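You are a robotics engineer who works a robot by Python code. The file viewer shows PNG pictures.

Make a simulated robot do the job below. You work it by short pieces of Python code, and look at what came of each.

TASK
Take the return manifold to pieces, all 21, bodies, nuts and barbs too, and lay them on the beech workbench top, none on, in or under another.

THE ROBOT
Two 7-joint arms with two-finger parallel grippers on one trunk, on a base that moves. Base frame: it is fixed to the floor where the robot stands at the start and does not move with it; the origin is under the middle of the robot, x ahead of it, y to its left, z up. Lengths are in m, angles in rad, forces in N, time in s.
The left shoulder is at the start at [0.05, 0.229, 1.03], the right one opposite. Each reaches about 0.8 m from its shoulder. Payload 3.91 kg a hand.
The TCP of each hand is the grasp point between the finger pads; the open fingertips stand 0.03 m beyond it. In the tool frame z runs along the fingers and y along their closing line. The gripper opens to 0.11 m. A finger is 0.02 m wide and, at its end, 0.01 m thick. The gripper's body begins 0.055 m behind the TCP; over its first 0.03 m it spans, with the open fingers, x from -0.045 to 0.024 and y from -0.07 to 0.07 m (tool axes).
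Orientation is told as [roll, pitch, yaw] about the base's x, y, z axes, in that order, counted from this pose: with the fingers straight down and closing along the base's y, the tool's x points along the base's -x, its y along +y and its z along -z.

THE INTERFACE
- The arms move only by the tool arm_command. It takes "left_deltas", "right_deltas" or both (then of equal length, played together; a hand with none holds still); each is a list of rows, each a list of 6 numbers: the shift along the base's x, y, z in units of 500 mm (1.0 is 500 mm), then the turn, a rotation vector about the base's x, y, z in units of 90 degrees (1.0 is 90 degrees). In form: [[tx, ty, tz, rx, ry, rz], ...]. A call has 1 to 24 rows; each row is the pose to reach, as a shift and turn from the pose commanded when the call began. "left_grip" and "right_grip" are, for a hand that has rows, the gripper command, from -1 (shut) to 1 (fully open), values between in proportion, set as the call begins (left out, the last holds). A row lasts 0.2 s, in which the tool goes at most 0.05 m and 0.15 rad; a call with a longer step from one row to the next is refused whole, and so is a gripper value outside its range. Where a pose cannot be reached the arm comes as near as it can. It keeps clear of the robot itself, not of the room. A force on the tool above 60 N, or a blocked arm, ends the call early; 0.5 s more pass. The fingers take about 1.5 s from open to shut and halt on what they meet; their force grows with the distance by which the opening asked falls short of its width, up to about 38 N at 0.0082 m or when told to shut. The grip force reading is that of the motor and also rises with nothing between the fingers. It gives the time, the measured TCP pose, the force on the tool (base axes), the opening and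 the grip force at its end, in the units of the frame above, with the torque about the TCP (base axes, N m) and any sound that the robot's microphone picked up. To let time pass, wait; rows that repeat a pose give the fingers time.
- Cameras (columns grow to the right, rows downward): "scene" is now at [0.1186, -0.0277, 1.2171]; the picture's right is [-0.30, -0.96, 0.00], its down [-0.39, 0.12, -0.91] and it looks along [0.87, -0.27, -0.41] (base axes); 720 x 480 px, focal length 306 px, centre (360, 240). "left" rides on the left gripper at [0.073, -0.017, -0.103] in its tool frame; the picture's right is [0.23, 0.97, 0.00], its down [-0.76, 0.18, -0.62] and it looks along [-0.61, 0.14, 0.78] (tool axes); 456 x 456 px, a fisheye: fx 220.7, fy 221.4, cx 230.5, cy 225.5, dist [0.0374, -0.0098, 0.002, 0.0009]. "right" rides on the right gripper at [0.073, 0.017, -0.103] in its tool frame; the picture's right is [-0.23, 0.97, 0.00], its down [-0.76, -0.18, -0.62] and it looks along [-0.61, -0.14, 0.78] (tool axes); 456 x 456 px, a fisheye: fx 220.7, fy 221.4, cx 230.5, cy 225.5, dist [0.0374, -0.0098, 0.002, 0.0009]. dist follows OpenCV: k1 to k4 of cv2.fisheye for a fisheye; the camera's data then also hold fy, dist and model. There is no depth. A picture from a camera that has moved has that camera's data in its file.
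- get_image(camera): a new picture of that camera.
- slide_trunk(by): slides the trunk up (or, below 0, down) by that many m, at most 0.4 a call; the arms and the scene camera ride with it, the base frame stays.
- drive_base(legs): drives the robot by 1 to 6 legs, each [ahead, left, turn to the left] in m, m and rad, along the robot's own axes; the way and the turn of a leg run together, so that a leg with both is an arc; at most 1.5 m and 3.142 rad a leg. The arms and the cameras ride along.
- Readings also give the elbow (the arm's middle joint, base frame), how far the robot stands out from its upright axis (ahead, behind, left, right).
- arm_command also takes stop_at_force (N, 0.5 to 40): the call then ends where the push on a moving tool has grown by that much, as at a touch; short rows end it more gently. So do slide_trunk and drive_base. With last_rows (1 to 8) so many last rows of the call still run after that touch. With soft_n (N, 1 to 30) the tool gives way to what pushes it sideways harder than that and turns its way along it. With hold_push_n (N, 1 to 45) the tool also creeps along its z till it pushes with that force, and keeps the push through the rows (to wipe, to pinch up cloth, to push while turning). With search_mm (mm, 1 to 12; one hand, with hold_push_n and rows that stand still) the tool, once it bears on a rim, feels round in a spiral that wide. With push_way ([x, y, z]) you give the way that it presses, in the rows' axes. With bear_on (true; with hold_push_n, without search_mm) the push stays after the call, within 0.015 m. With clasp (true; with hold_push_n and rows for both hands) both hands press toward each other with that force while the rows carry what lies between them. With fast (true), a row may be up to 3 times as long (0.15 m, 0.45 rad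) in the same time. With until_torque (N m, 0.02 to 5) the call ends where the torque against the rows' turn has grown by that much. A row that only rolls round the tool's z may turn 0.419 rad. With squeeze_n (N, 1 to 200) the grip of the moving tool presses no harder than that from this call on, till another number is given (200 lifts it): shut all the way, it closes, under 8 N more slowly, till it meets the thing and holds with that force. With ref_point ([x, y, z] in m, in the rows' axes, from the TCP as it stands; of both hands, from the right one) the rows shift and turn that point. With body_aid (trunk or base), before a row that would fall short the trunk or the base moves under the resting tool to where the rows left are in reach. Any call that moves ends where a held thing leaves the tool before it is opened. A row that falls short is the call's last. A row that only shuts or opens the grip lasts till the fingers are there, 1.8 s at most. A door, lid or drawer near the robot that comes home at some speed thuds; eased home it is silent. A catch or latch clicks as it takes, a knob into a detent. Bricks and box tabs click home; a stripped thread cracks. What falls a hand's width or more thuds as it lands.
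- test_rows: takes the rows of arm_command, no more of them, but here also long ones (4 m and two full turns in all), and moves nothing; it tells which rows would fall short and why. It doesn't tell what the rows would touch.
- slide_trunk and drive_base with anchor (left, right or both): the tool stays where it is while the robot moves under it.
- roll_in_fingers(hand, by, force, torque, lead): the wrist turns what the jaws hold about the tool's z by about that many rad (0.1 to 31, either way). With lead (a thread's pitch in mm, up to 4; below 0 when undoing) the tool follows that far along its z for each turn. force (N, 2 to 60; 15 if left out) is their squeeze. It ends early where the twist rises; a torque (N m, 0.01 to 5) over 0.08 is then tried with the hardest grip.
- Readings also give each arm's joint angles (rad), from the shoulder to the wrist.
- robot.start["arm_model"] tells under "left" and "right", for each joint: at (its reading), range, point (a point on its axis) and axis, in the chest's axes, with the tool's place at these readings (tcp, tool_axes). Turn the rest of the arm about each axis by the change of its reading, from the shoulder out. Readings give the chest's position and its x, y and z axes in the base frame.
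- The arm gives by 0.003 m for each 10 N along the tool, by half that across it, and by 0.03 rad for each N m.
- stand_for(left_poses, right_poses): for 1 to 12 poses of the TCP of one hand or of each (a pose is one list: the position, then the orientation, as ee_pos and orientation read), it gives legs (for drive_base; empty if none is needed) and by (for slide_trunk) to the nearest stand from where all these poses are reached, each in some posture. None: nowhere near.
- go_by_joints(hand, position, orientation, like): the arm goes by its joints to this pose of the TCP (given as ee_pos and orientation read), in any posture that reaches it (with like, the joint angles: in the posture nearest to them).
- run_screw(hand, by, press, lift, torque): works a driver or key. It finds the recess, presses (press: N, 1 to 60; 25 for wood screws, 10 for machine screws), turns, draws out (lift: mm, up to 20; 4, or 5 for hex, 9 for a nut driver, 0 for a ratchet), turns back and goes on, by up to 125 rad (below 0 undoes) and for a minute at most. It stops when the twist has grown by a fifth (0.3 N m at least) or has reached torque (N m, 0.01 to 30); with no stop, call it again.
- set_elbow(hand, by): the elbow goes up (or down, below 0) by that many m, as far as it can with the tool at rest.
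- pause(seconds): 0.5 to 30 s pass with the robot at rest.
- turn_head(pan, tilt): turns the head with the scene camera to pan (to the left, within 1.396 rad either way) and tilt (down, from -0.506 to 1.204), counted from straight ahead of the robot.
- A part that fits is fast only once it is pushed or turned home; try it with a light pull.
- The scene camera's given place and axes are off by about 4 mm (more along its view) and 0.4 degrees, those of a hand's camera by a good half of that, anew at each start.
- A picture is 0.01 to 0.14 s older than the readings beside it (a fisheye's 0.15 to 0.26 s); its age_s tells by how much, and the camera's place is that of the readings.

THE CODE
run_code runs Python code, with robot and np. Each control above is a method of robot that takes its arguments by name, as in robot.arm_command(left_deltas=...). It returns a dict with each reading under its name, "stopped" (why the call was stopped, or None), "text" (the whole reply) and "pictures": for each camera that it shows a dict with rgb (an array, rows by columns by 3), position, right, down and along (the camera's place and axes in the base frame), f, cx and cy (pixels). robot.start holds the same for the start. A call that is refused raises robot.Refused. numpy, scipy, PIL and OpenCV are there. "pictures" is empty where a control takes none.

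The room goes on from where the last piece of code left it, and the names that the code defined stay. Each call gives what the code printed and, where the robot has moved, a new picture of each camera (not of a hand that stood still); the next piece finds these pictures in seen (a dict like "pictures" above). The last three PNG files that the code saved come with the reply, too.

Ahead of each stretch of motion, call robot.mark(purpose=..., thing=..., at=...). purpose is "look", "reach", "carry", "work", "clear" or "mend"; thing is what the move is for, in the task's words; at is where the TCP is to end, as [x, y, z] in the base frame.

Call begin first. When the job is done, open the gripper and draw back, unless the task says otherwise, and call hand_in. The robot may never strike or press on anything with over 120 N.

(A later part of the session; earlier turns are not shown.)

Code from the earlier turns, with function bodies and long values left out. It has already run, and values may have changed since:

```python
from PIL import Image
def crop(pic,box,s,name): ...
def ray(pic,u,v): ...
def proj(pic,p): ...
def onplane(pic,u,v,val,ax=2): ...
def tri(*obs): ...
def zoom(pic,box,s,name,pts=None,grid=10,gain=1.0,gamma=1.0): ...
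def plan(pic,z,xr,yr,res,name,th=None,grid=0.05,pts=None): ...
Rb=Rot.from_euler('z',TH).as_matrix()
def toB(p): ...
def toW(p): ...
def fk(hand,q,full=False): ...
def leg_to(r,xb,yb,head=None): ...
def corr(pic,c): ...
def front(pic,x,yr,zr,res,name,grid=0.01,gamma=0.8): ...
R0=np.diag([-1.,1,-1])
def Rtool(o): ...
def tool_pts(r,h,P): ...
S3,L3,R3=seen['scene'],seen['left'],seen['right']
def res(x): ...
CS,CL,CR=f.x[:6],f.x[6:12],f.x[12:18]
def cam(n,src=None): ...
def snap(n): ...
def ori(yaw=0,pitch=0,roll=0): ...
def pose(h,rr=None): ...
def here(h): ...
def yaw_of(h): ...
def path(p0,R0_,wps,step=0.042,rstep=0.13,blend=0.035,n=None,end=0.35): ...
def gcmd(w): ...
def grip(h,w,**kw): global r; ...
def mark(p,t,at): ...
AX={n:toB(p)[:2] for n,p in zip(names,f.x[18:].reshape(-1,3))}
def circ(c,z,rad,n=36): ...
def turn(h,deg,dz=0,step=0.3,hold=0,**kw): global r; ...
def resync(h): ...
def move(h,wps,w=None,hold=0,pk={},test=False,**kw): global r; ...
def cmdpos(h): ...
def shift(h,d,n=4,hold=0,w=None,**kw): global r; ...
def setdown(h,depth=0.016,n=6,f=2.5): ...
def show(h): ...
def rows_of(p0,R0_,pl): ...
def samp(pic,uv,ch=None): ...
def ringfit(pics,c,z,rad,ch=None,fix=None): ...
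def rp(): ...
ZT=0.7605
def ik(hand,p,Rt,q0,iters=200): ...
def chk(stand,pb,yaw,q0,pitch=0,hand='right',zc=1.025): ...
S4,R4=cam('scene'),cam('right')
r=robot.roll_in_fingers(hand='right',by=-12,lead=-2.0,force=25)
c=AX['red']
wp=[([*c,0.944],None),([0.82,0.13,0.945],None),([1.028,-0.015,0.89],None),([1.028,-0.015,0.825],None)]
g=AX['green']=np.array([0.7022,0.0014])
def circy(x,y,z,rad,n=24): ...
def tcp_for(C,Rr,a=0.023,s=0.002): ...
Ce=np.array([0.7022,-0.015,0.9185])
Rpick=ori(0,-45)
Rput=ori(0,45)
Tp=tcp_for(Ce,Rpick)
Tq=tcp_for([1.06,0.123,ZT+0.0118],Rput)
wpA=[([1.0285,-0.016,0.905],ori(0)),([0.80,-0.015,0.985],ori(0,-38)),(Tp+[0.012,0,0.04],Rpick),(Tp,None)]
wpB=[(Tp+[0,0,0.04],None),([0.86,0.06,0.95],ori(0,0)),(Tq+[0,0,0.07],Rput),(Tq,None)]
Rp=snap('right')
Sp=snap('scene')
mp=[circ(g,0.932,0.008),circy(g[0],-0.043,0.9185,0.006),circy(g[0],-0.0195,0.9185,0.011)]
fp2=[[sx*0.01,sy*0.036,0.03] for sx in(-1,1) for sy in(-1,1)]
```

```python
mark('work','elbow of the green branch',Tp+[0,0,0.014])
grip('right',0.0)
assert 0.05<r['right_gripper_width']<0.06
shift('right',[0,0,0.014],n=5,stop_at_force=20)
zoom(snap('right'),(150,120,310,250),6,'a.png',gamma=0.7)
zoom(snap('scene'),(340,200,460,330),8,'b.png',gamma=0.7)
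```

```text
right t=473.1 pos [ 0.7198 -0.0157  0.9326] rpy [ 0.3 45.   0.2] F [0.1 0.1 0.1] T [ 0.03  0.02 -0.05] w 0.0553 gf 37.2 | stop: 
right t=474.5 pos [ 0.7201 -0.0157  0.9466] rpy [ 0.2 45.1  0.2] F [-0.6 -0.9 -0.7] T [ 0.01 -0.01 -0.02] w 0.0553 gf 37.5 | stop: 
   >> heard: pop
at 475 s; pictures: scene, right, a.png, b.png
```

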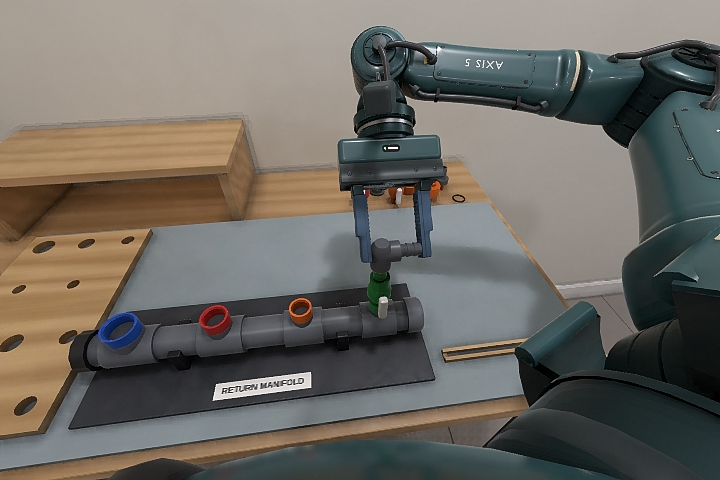

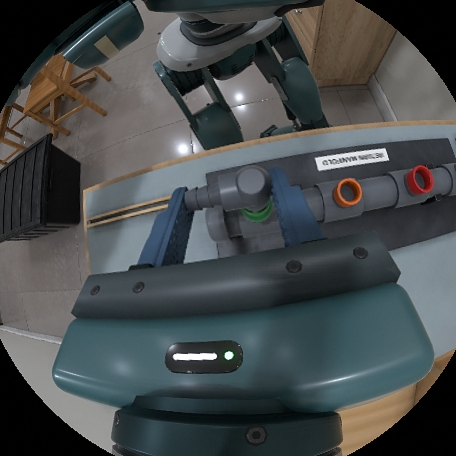

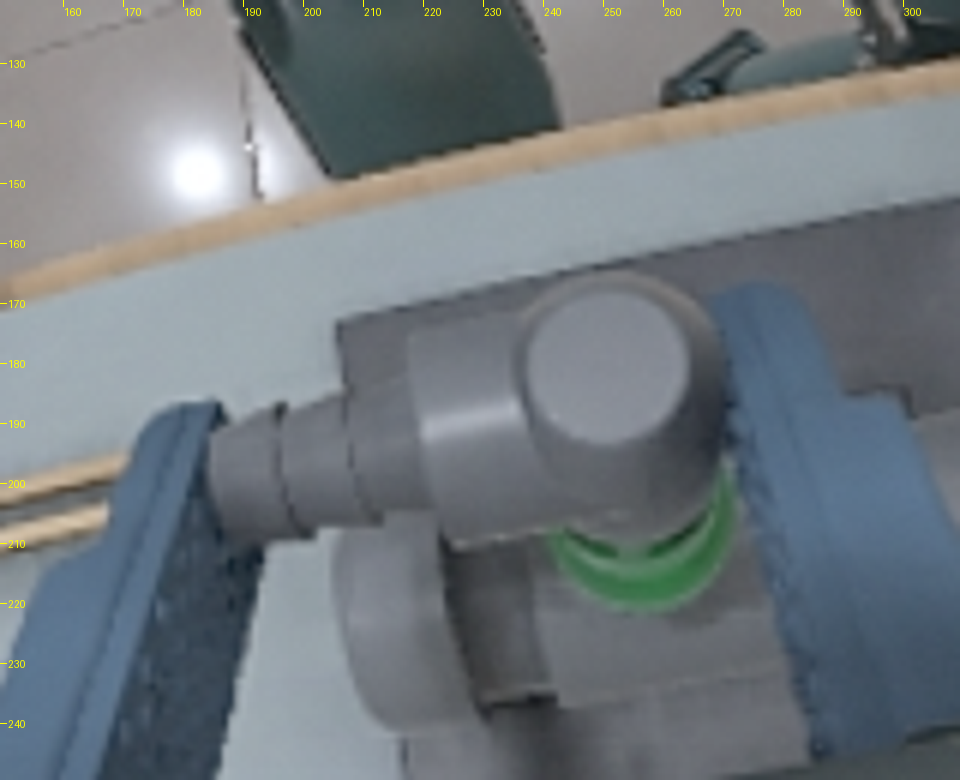

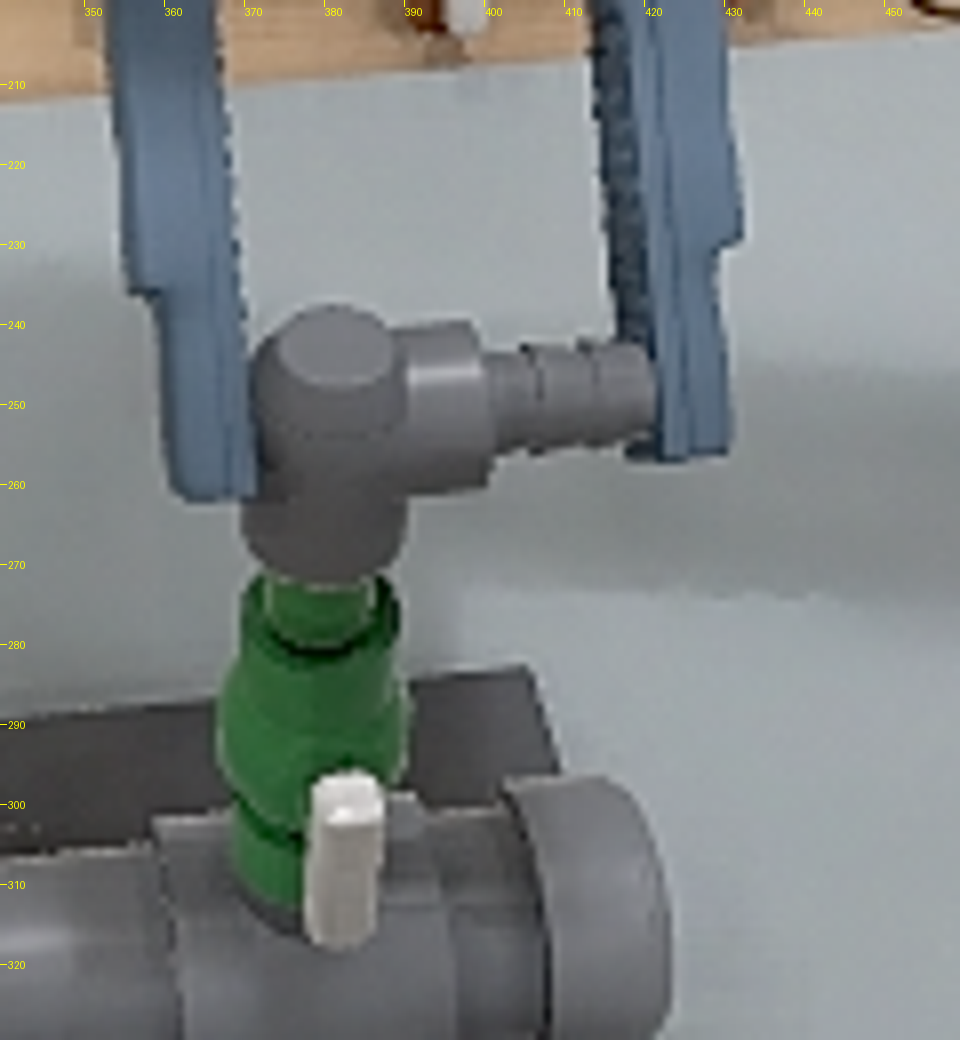

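```python
mark('carry','elbow of the green branch',Tq)
wp=[(Tp+[0,0,0.042],None),([0.87,0.065,0.95],ori(0,5)),(Tq+[0,0,0.06],Rput),(Tq+[0,0,0.009],None)]
t=move('right',wp,test=True); assert 'every row' in t[1],t
move('right',wp,pk=dict(blend=0.018,end=0.25))
print(r['right_joint angles'],toB(r['right_elbow']))
ok=setdown('right',0.018,f=2.0)
zoom(snap('right'),(140,110,320,260),6,'a.png',gamma=0.7)
zoom(snap('scene'),(230,110,400,240),7,'b.png',gamma=0.7)
```

```text
right t=478.1 pos [1.0441 0.1231 0.7977] rpy [ -0.3 -45.    0.4] F [-0.9  0.9  0.2] T [0.02 0.04 0.02] w 0.0553 gf 37.6 | stop: 
[1.632, 0.494, -1.977, 1.37, -2.29, 1.108, -1.52] [ 0.806  -0.1378  1.0325]
right t=479.7 pos [1.0452 0.1244 0.7878] rpy [ -0.3 -45.    0.2] F [-0.1 -0.9 -0.3] T [ 0.01 -0.06 -0.01] w 0.0553 gf 38.0 | stop: stopped in row 5 (right hand): the force on the tool changed by as much as was asked; the commanded pose now lies on the row's line, as far along as the tool got
at 480 s; pictures: scene, right, a.png, b.png
```

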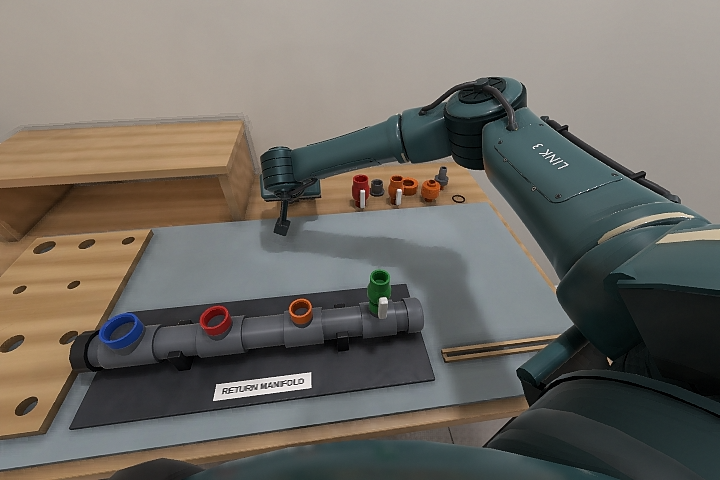

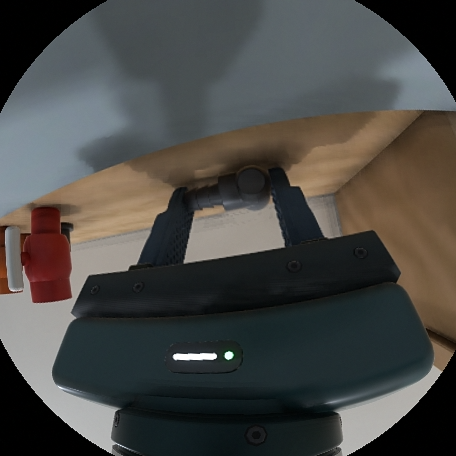

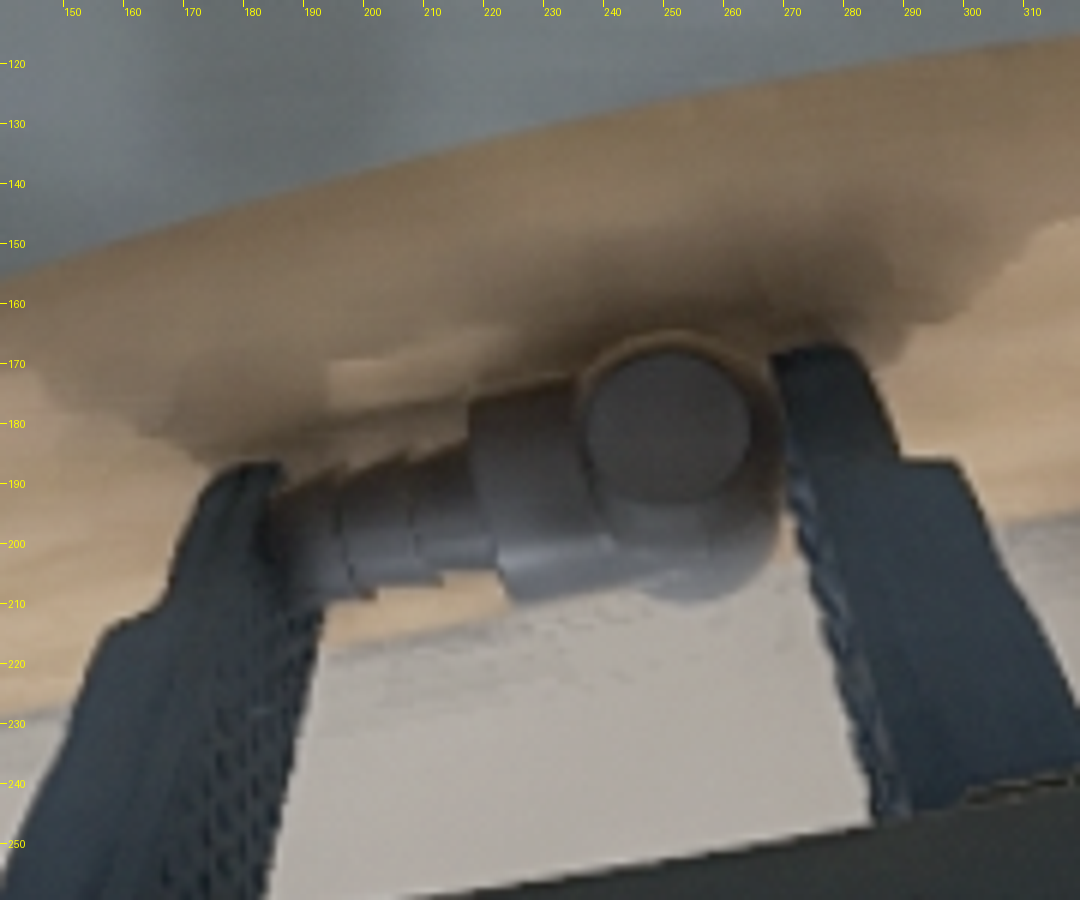

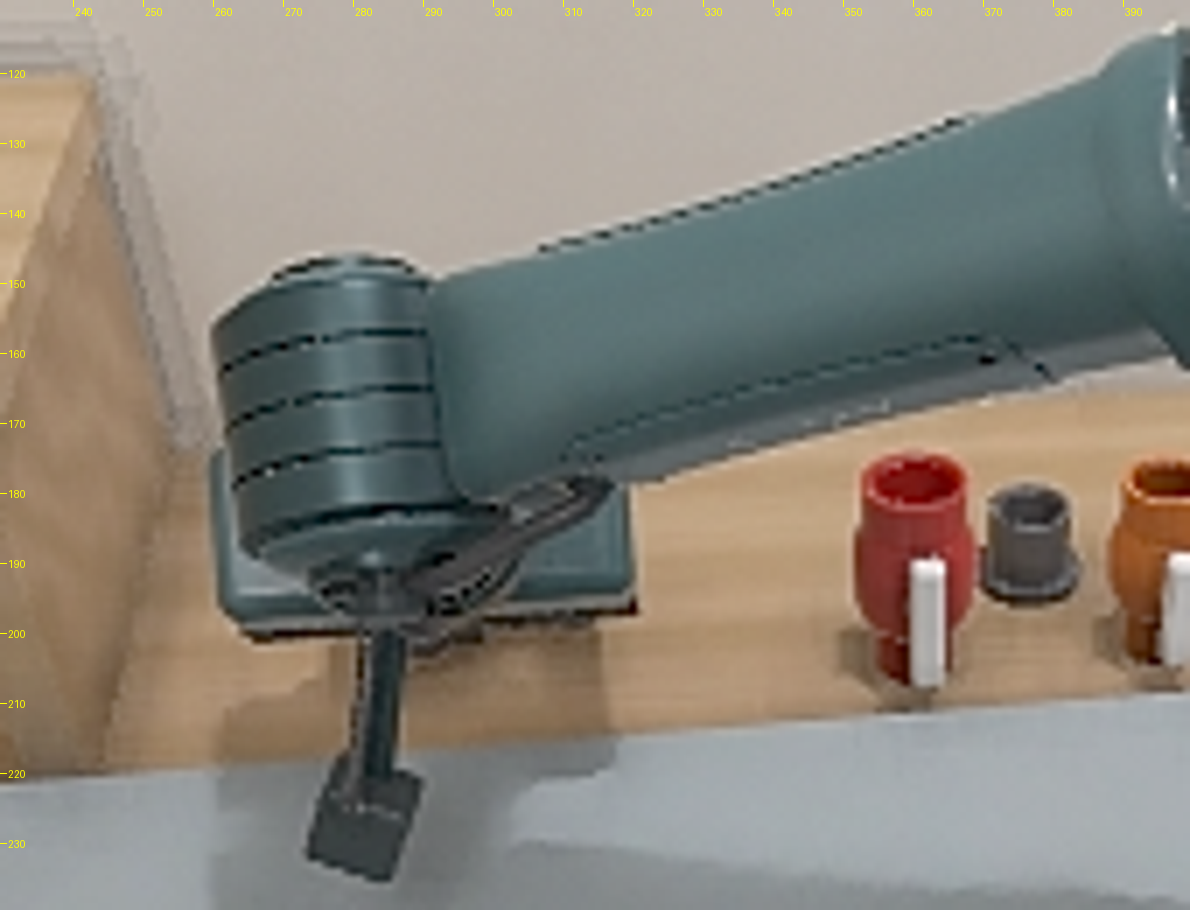

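```python
mark('clear','elbow of the green branch',Tq+[-0.02,0,0.07]); grip('right',0.072)
zoom(snap('scene'),(355,255,435,345),10,'b.png',gamma=0.6,pts=[circ(g,0.893,0.0118)])
wp=[(Tq+[-0.015,0,0.065],Rput),([0.80,0.03,0.945],ori(0,5)),([*g,0.945],ori(0)),([*g,0.887],None)]
t=move('right',wp,test=True); print(t); assert 'every row' in t[1],t
mark('reach','valve of the green branch',[*g,0.887])
move('right',wp,hold=1,pk=dict(blend=0.018,end=0.2))
print(r['right_joint angles'],toB(r['right_elbow']))
zoom(snap('right'),(150,120,310,260),7,'a.png',gamma=0.6,pts=[circ(g,0.893,0.0118)])
```

```text
right t=480.2 pos [1.0445 0.1229 0.7888] rpy [ -0.3 -45.    0.2] F [-0.3 -0.4  0. ] T [-0.01 -0.   -0.02] w 0.0719 gf 0.0 | stop: 
(13, 'every row is in reach')
right t=483.4 pos [ 0.7006 -0.0002  0.8873] rpy [ 0.1 -0.1 -0.4] F [-0.1 -0.1  0.2] T [ 0.03 -0.03 -0.02] w 0.0719 gf 0.1 | stop: 
[1.939, 1.014, -1.737, 2.424, -1.332, 1.522, -1.321] [ 0.7548 -0.2937  1.087 ]
at 483 s; pictures: scene, right, b.png, a.png
```

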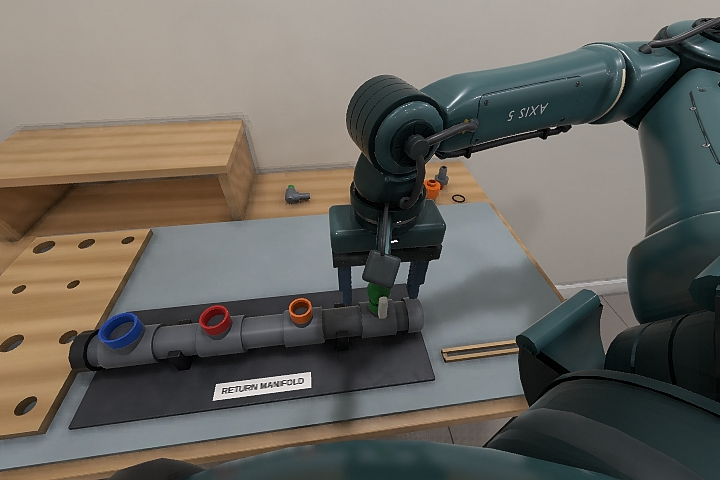

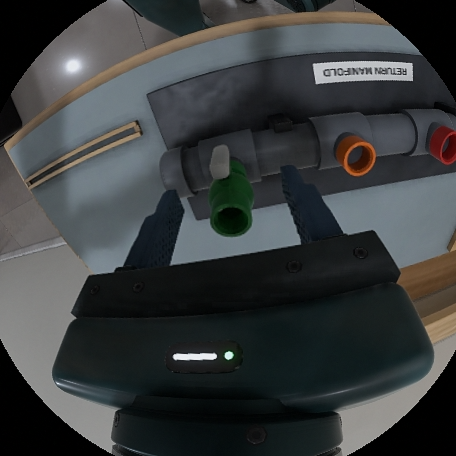

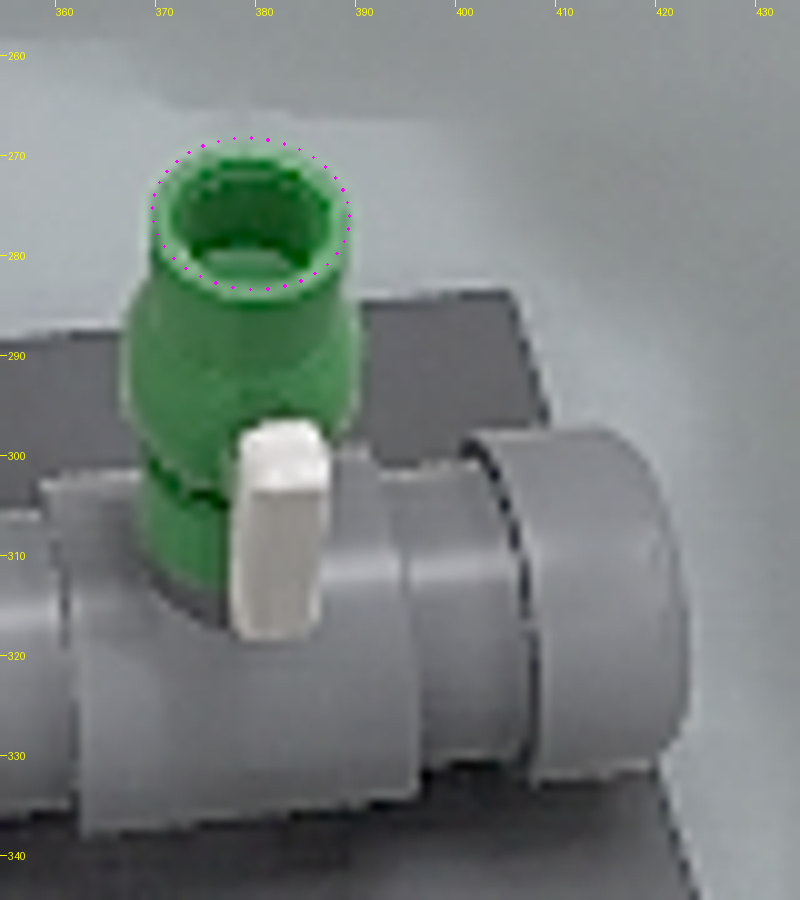

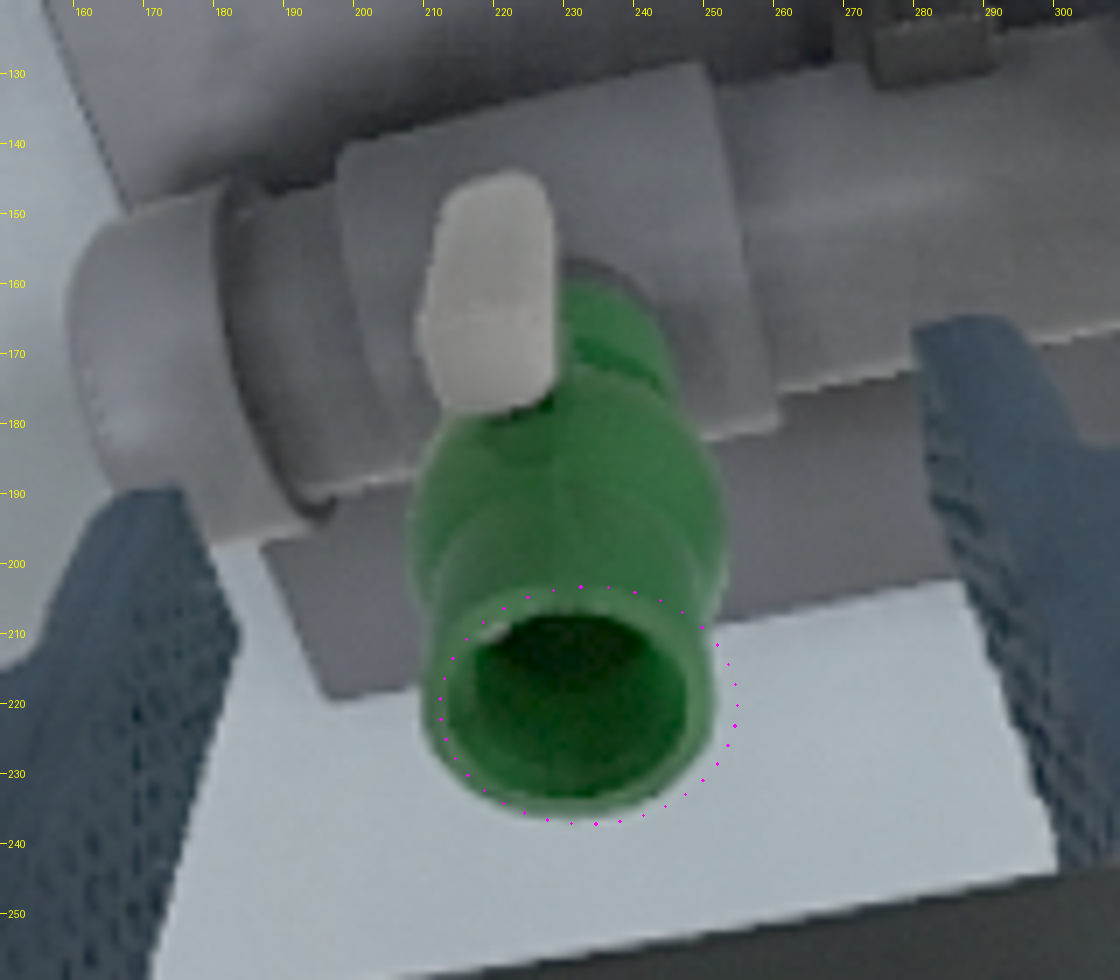

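```python
mark('work','valve of the green branch',[*g,0.901])
grip('right',0.0)
assert 0.025<r['right_gripper_width']<0.032
shift('right',[0,0,0.014],n=4,stop_at_force=22)
assert not r['stopped']
zoom(snap('scene'),(340,230,440,345),7,'b.png',gamma=0.6)
```

```text
right t=484.4 pos [0.7014 0.     0.8874] rpy [ 0.2  0.1 -0.3] F [-0.1  3.7 -0.7] T [-0.01 -0.03  0.01] w 0.0284 gf 38.3 | stop: 
right t=485.6 pos [0.7039 0.0005 0.9016] rpy [ 0.1  0.  -0.4] F [ 0.5 -0.  -0.5] T [-0.04  0.   -0.01] w 0.0284 gf 37.7 | stop: 
   >> heard: pop
at 486 s; pictures: scene, right, b.png
```

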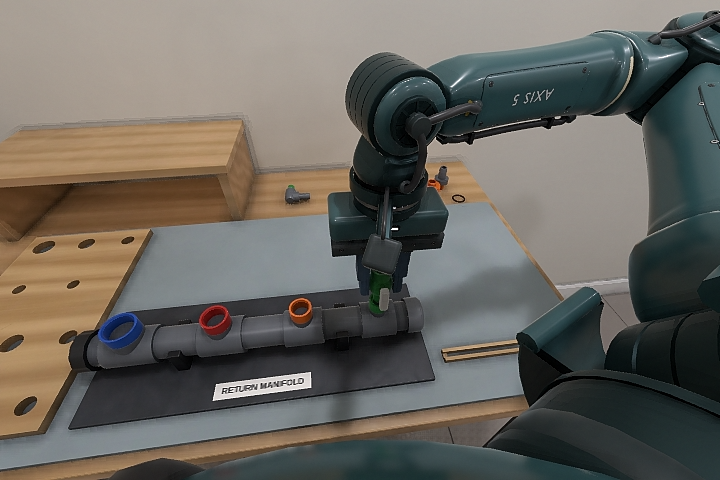

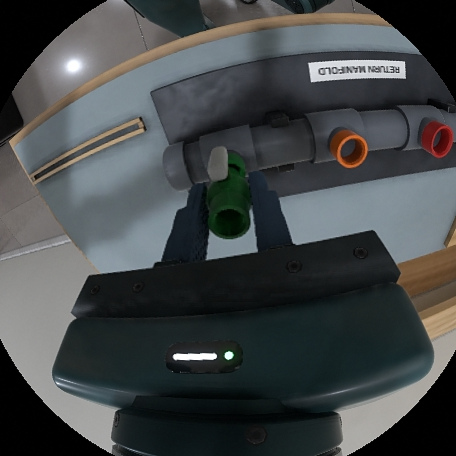

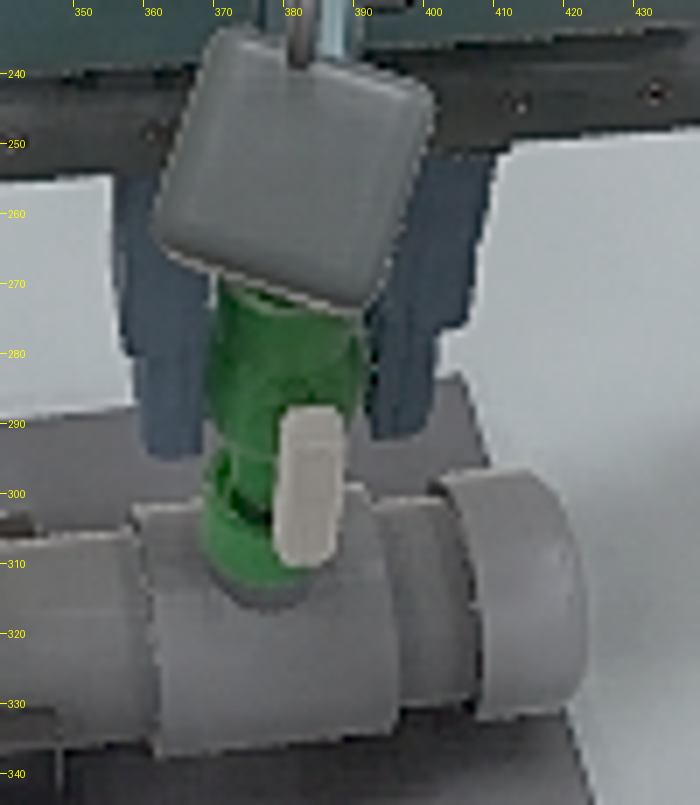

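```python
mark('carry','valve of the green branch',[1.035,0.053,0.812])
wp=[([*g,0.938],None),([0.82,0.02,0.938],None),([1.035,0.053,0.885],None),([1.035,0.053,0.821],None)]
t=move('right',wp,test=True); assert 'every row' in t[1],t
move('right',wp,pk=dict(blend=0.018,end=0.25))
assert setdown('right',0.018,n=7,f=2.0)
A=snap('right')
mark('clear','valve of the green branch',[1.035,0.053,0.91]); grip('right',0.040)
B=snap('right')
W=Image.new('RGB',(1400,840)); W.paste(zoom(A,(180,130,280,250),7,'a.png',gamma=0.7),(0,0)); W.paste(zoom(B,(180,130,280,250),7,'a.png',gamma=0.7),(700,0)); W.save('a.png')
Sp=snap('scene')
zoom(Sp,(60,280,250,420),7,'b.png',gamma=0.6); zoom(Sp,(250,270,450,390),7,'c.png',gamma=0.6)
```

```text
right t=488.5 pos [1.0354 0.0515 0.8228] rpy [ 0.1  0.  -0.4] F [ 0.4 -0.8 -0.6] T [-0.02  0.03  0.02] w 0.0284 gf 37.7 | stop: 
right t=490.2 pos [1.0356 0.0516 0.8113] rpy [ 0.1  0.  -0.4] F [-0.9  0.9  0.2] T [0.   0.   0.01] w 0.0284 gf 38.6 | stop: stopped in row 6 (right hand): the force on the tool changed by as much as was asked; the commanded pose now lies on the row's line, as far along as the tool got
right t=490.8 pos [1.0356 0.0516 0.8112] rpy [ 0.1  0.  -0.4] F [-0.   0.6  0.7] T [ 0.   -0.02  0.02] w 0.0406 gf 0.0 | stop:
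at 491 s; pictures: scene, right, a.png, b.png, c.png
```

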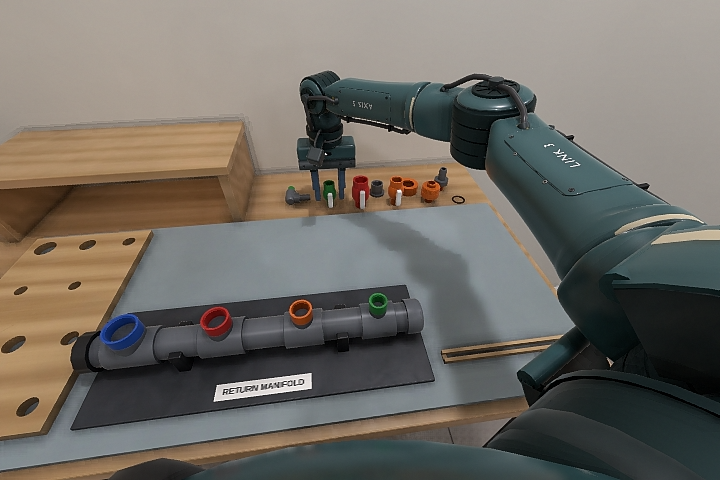

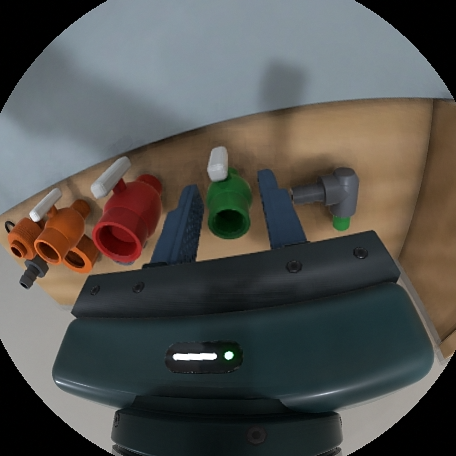

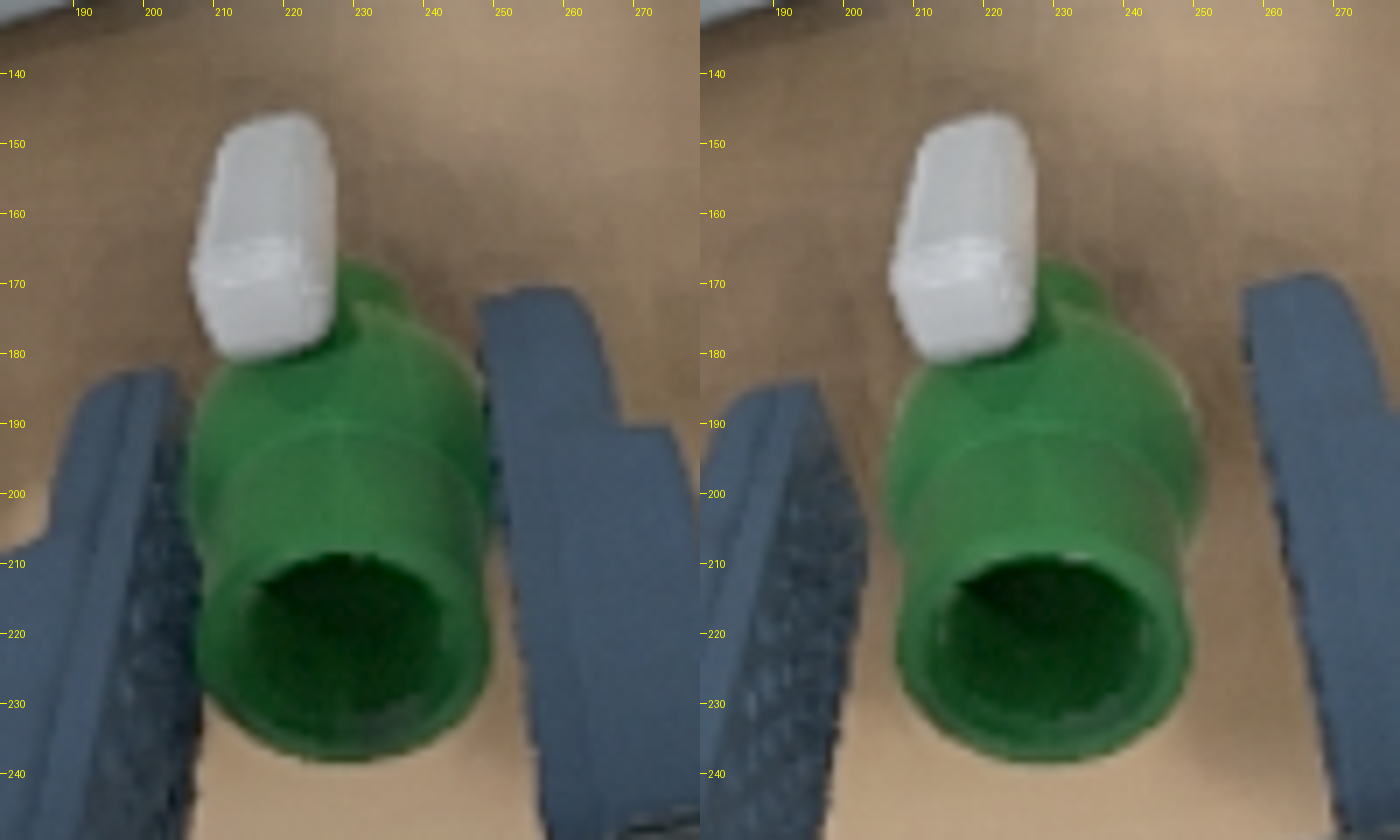

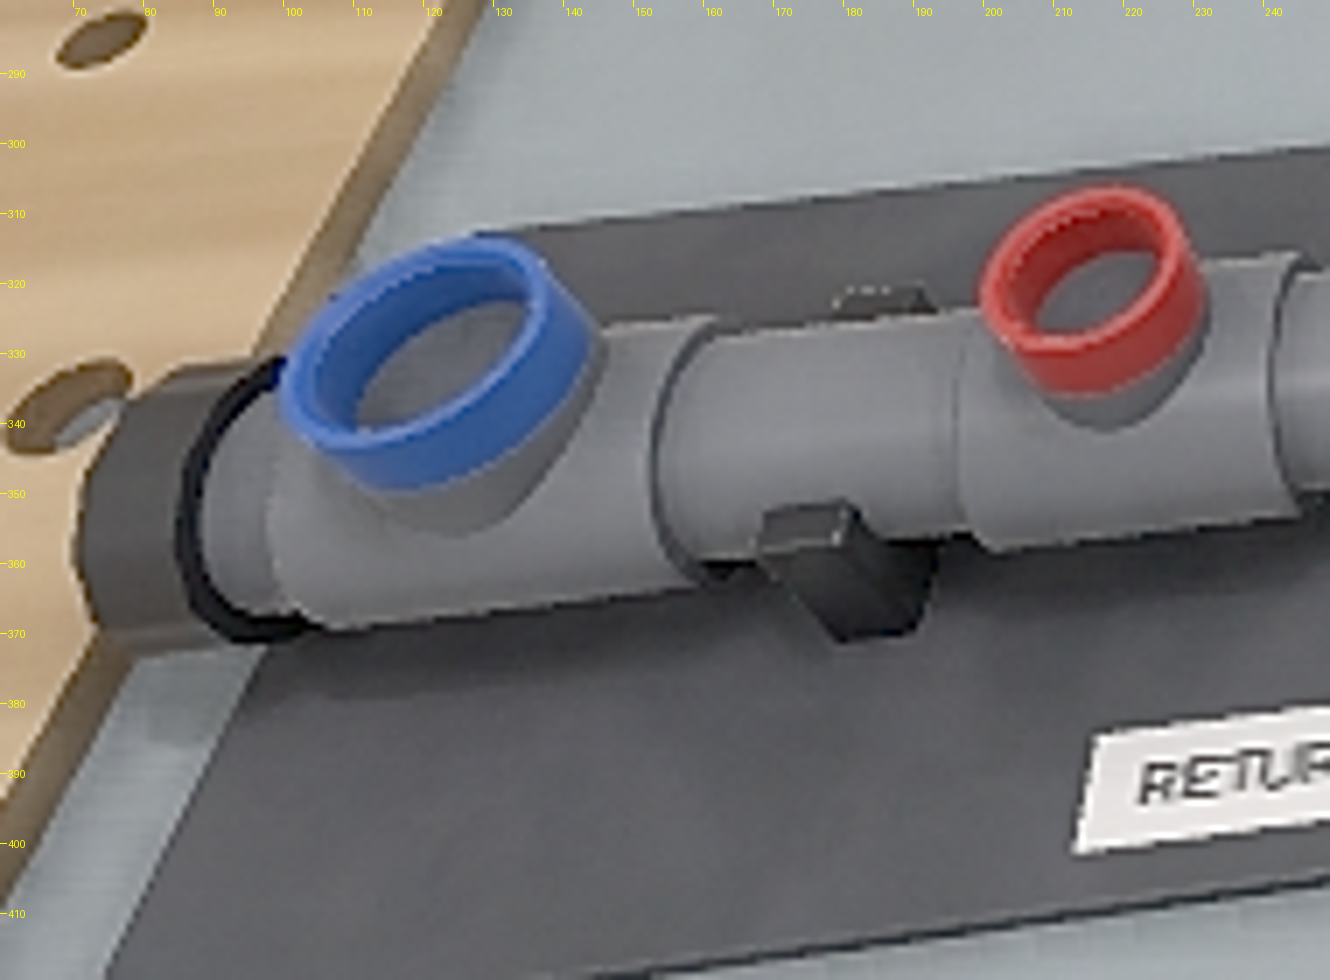

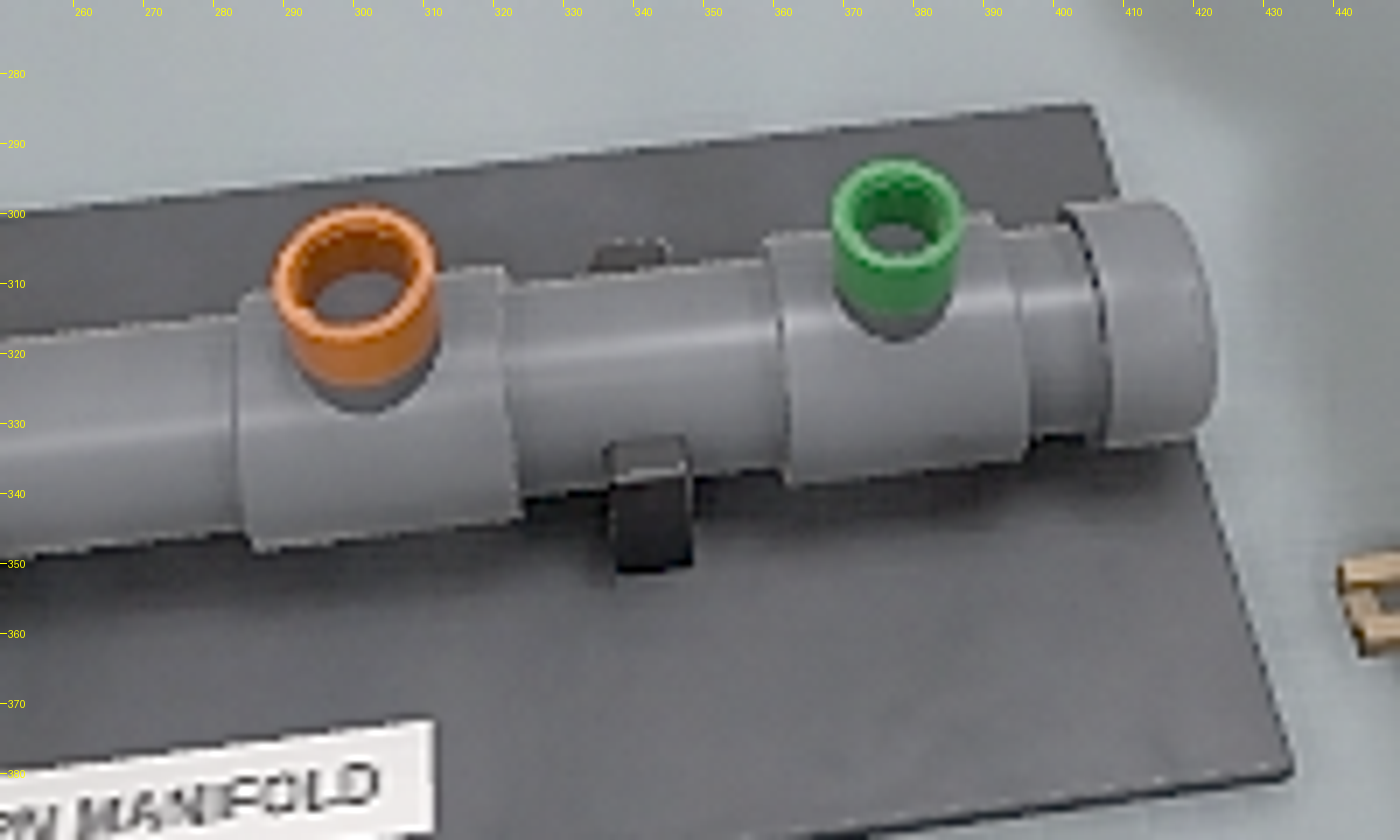

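```python
hp=np.array([0.7006,0.152])
wp=[([1.0356,0.0516,0.90],ori(0)),([0.80,0.13,0.905],ori(-80)),([*hp,0.90],ori(-90)),([*hp,0.822],None)]
t=move('right',wp,test=True); print(t); assert 'every row' in t[1],t
Sp=snap('scene')
zoom(Sp,(180,280,330,400),8,'b.png',gamma=0.6,pts=[circy(hp[0],hp[1],0.803,0.024),circy(hp[0],0.178,0.803,0.027),circy(hp[0],0.127,0.803,0.027)])
```

```text
(18, 'every row is in reach')
at 491 s; pictures: scene, b.png
```

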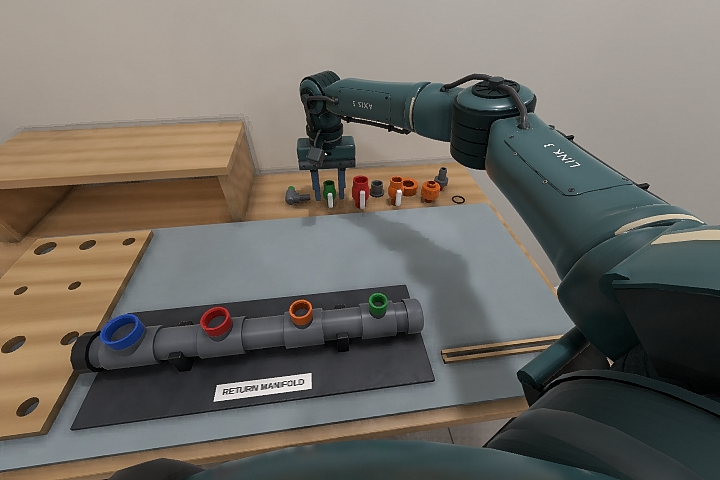

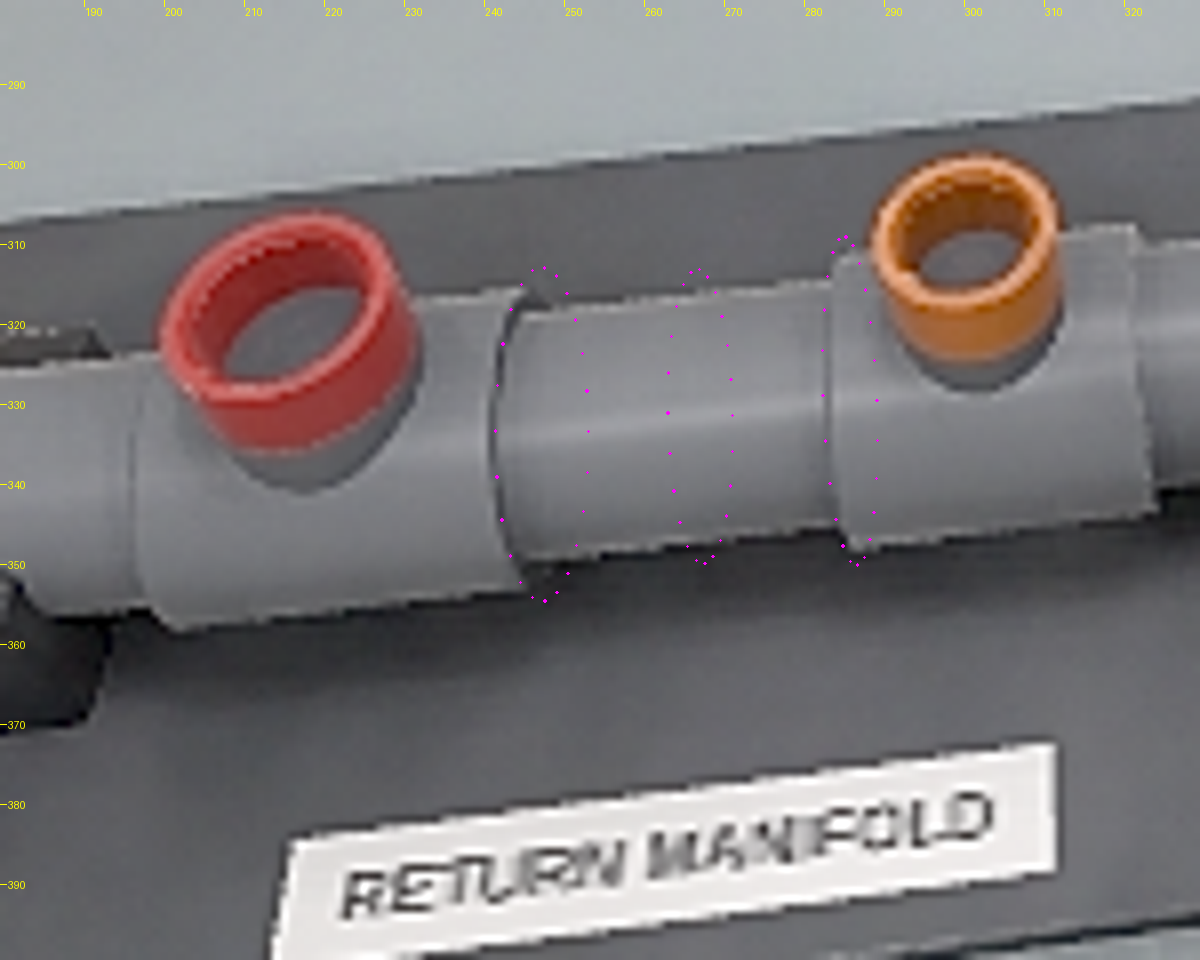

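```python
move('right',[([1.0356,0.0516,0.885],ori(0))],pk=dict(end=1.0))
mark('reach','header of the return manifold',[*hp,0.822])
move('right',[([0.97,0.07,0.905],ori(-15)),([0.78,0.135,0.905],ori(-82)),([*hp,0.90],ori(-89.4)),([*hp,0.822],None)],w=0.066,hold=1,pk=dict(blend=0.018,end=0.2))
R5=snap('right'); S5=snap('scene')
zoom(R5,(100,20,360,260),4.5,'a.png',gamma=0.6)
mark('work','header of the return manifold',[*hp,0.832])
grip('right',0.0)
assert 0.038<r['right_gripper_width']<0.046
shift('right',[0,0,0.012],n=8,stop_at_force=20)
S6=snap('scene'); zoom(S6,(50,230,460,440),3.4,'b.png',gamma=0.7)
```

```text
right t=491.7 pos [1.0351 0.0514 0.8877] rpy [0.1 0.  0.1] F [ 0.2 -0.6  0.6] T [-0.   -0.05 -0.01] w 0.0406 gf 0.0 | stop: 
right t=495.5 pos [0.6991 0.1503 0.8223] rpy [  0.   -0.1 -88.9] F [ 0.4 -0.2  0.6] T [ 0.01 -0.02  0.  ] w 0.0666 gf 0.0 | stop: 
right t=497.1 pos [0.6996 0.1503 0.8221] rpy [  0.1  -0.  -89.2] F [0.4 0.5 1.1] T [ 0.01 -0.01  0.  ] w 0.0399 gf 37.4 | stop: 
right t=498.7 pos [0.6996 0.1503 0.8221] rpy [  0.1  -0.  -89.2] F [-1.  -2.3 -0.8] T [-0.09  0.1  -0.03] w 0.0399 gf 37.9 | stop: stopped in row 6 (right hand): the force on the tool changed by as much as was asked; the commanded pose now lies on the row's line, as far along as the tool got
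at 499 s; pictures: scene, right, a.png, b.png
```

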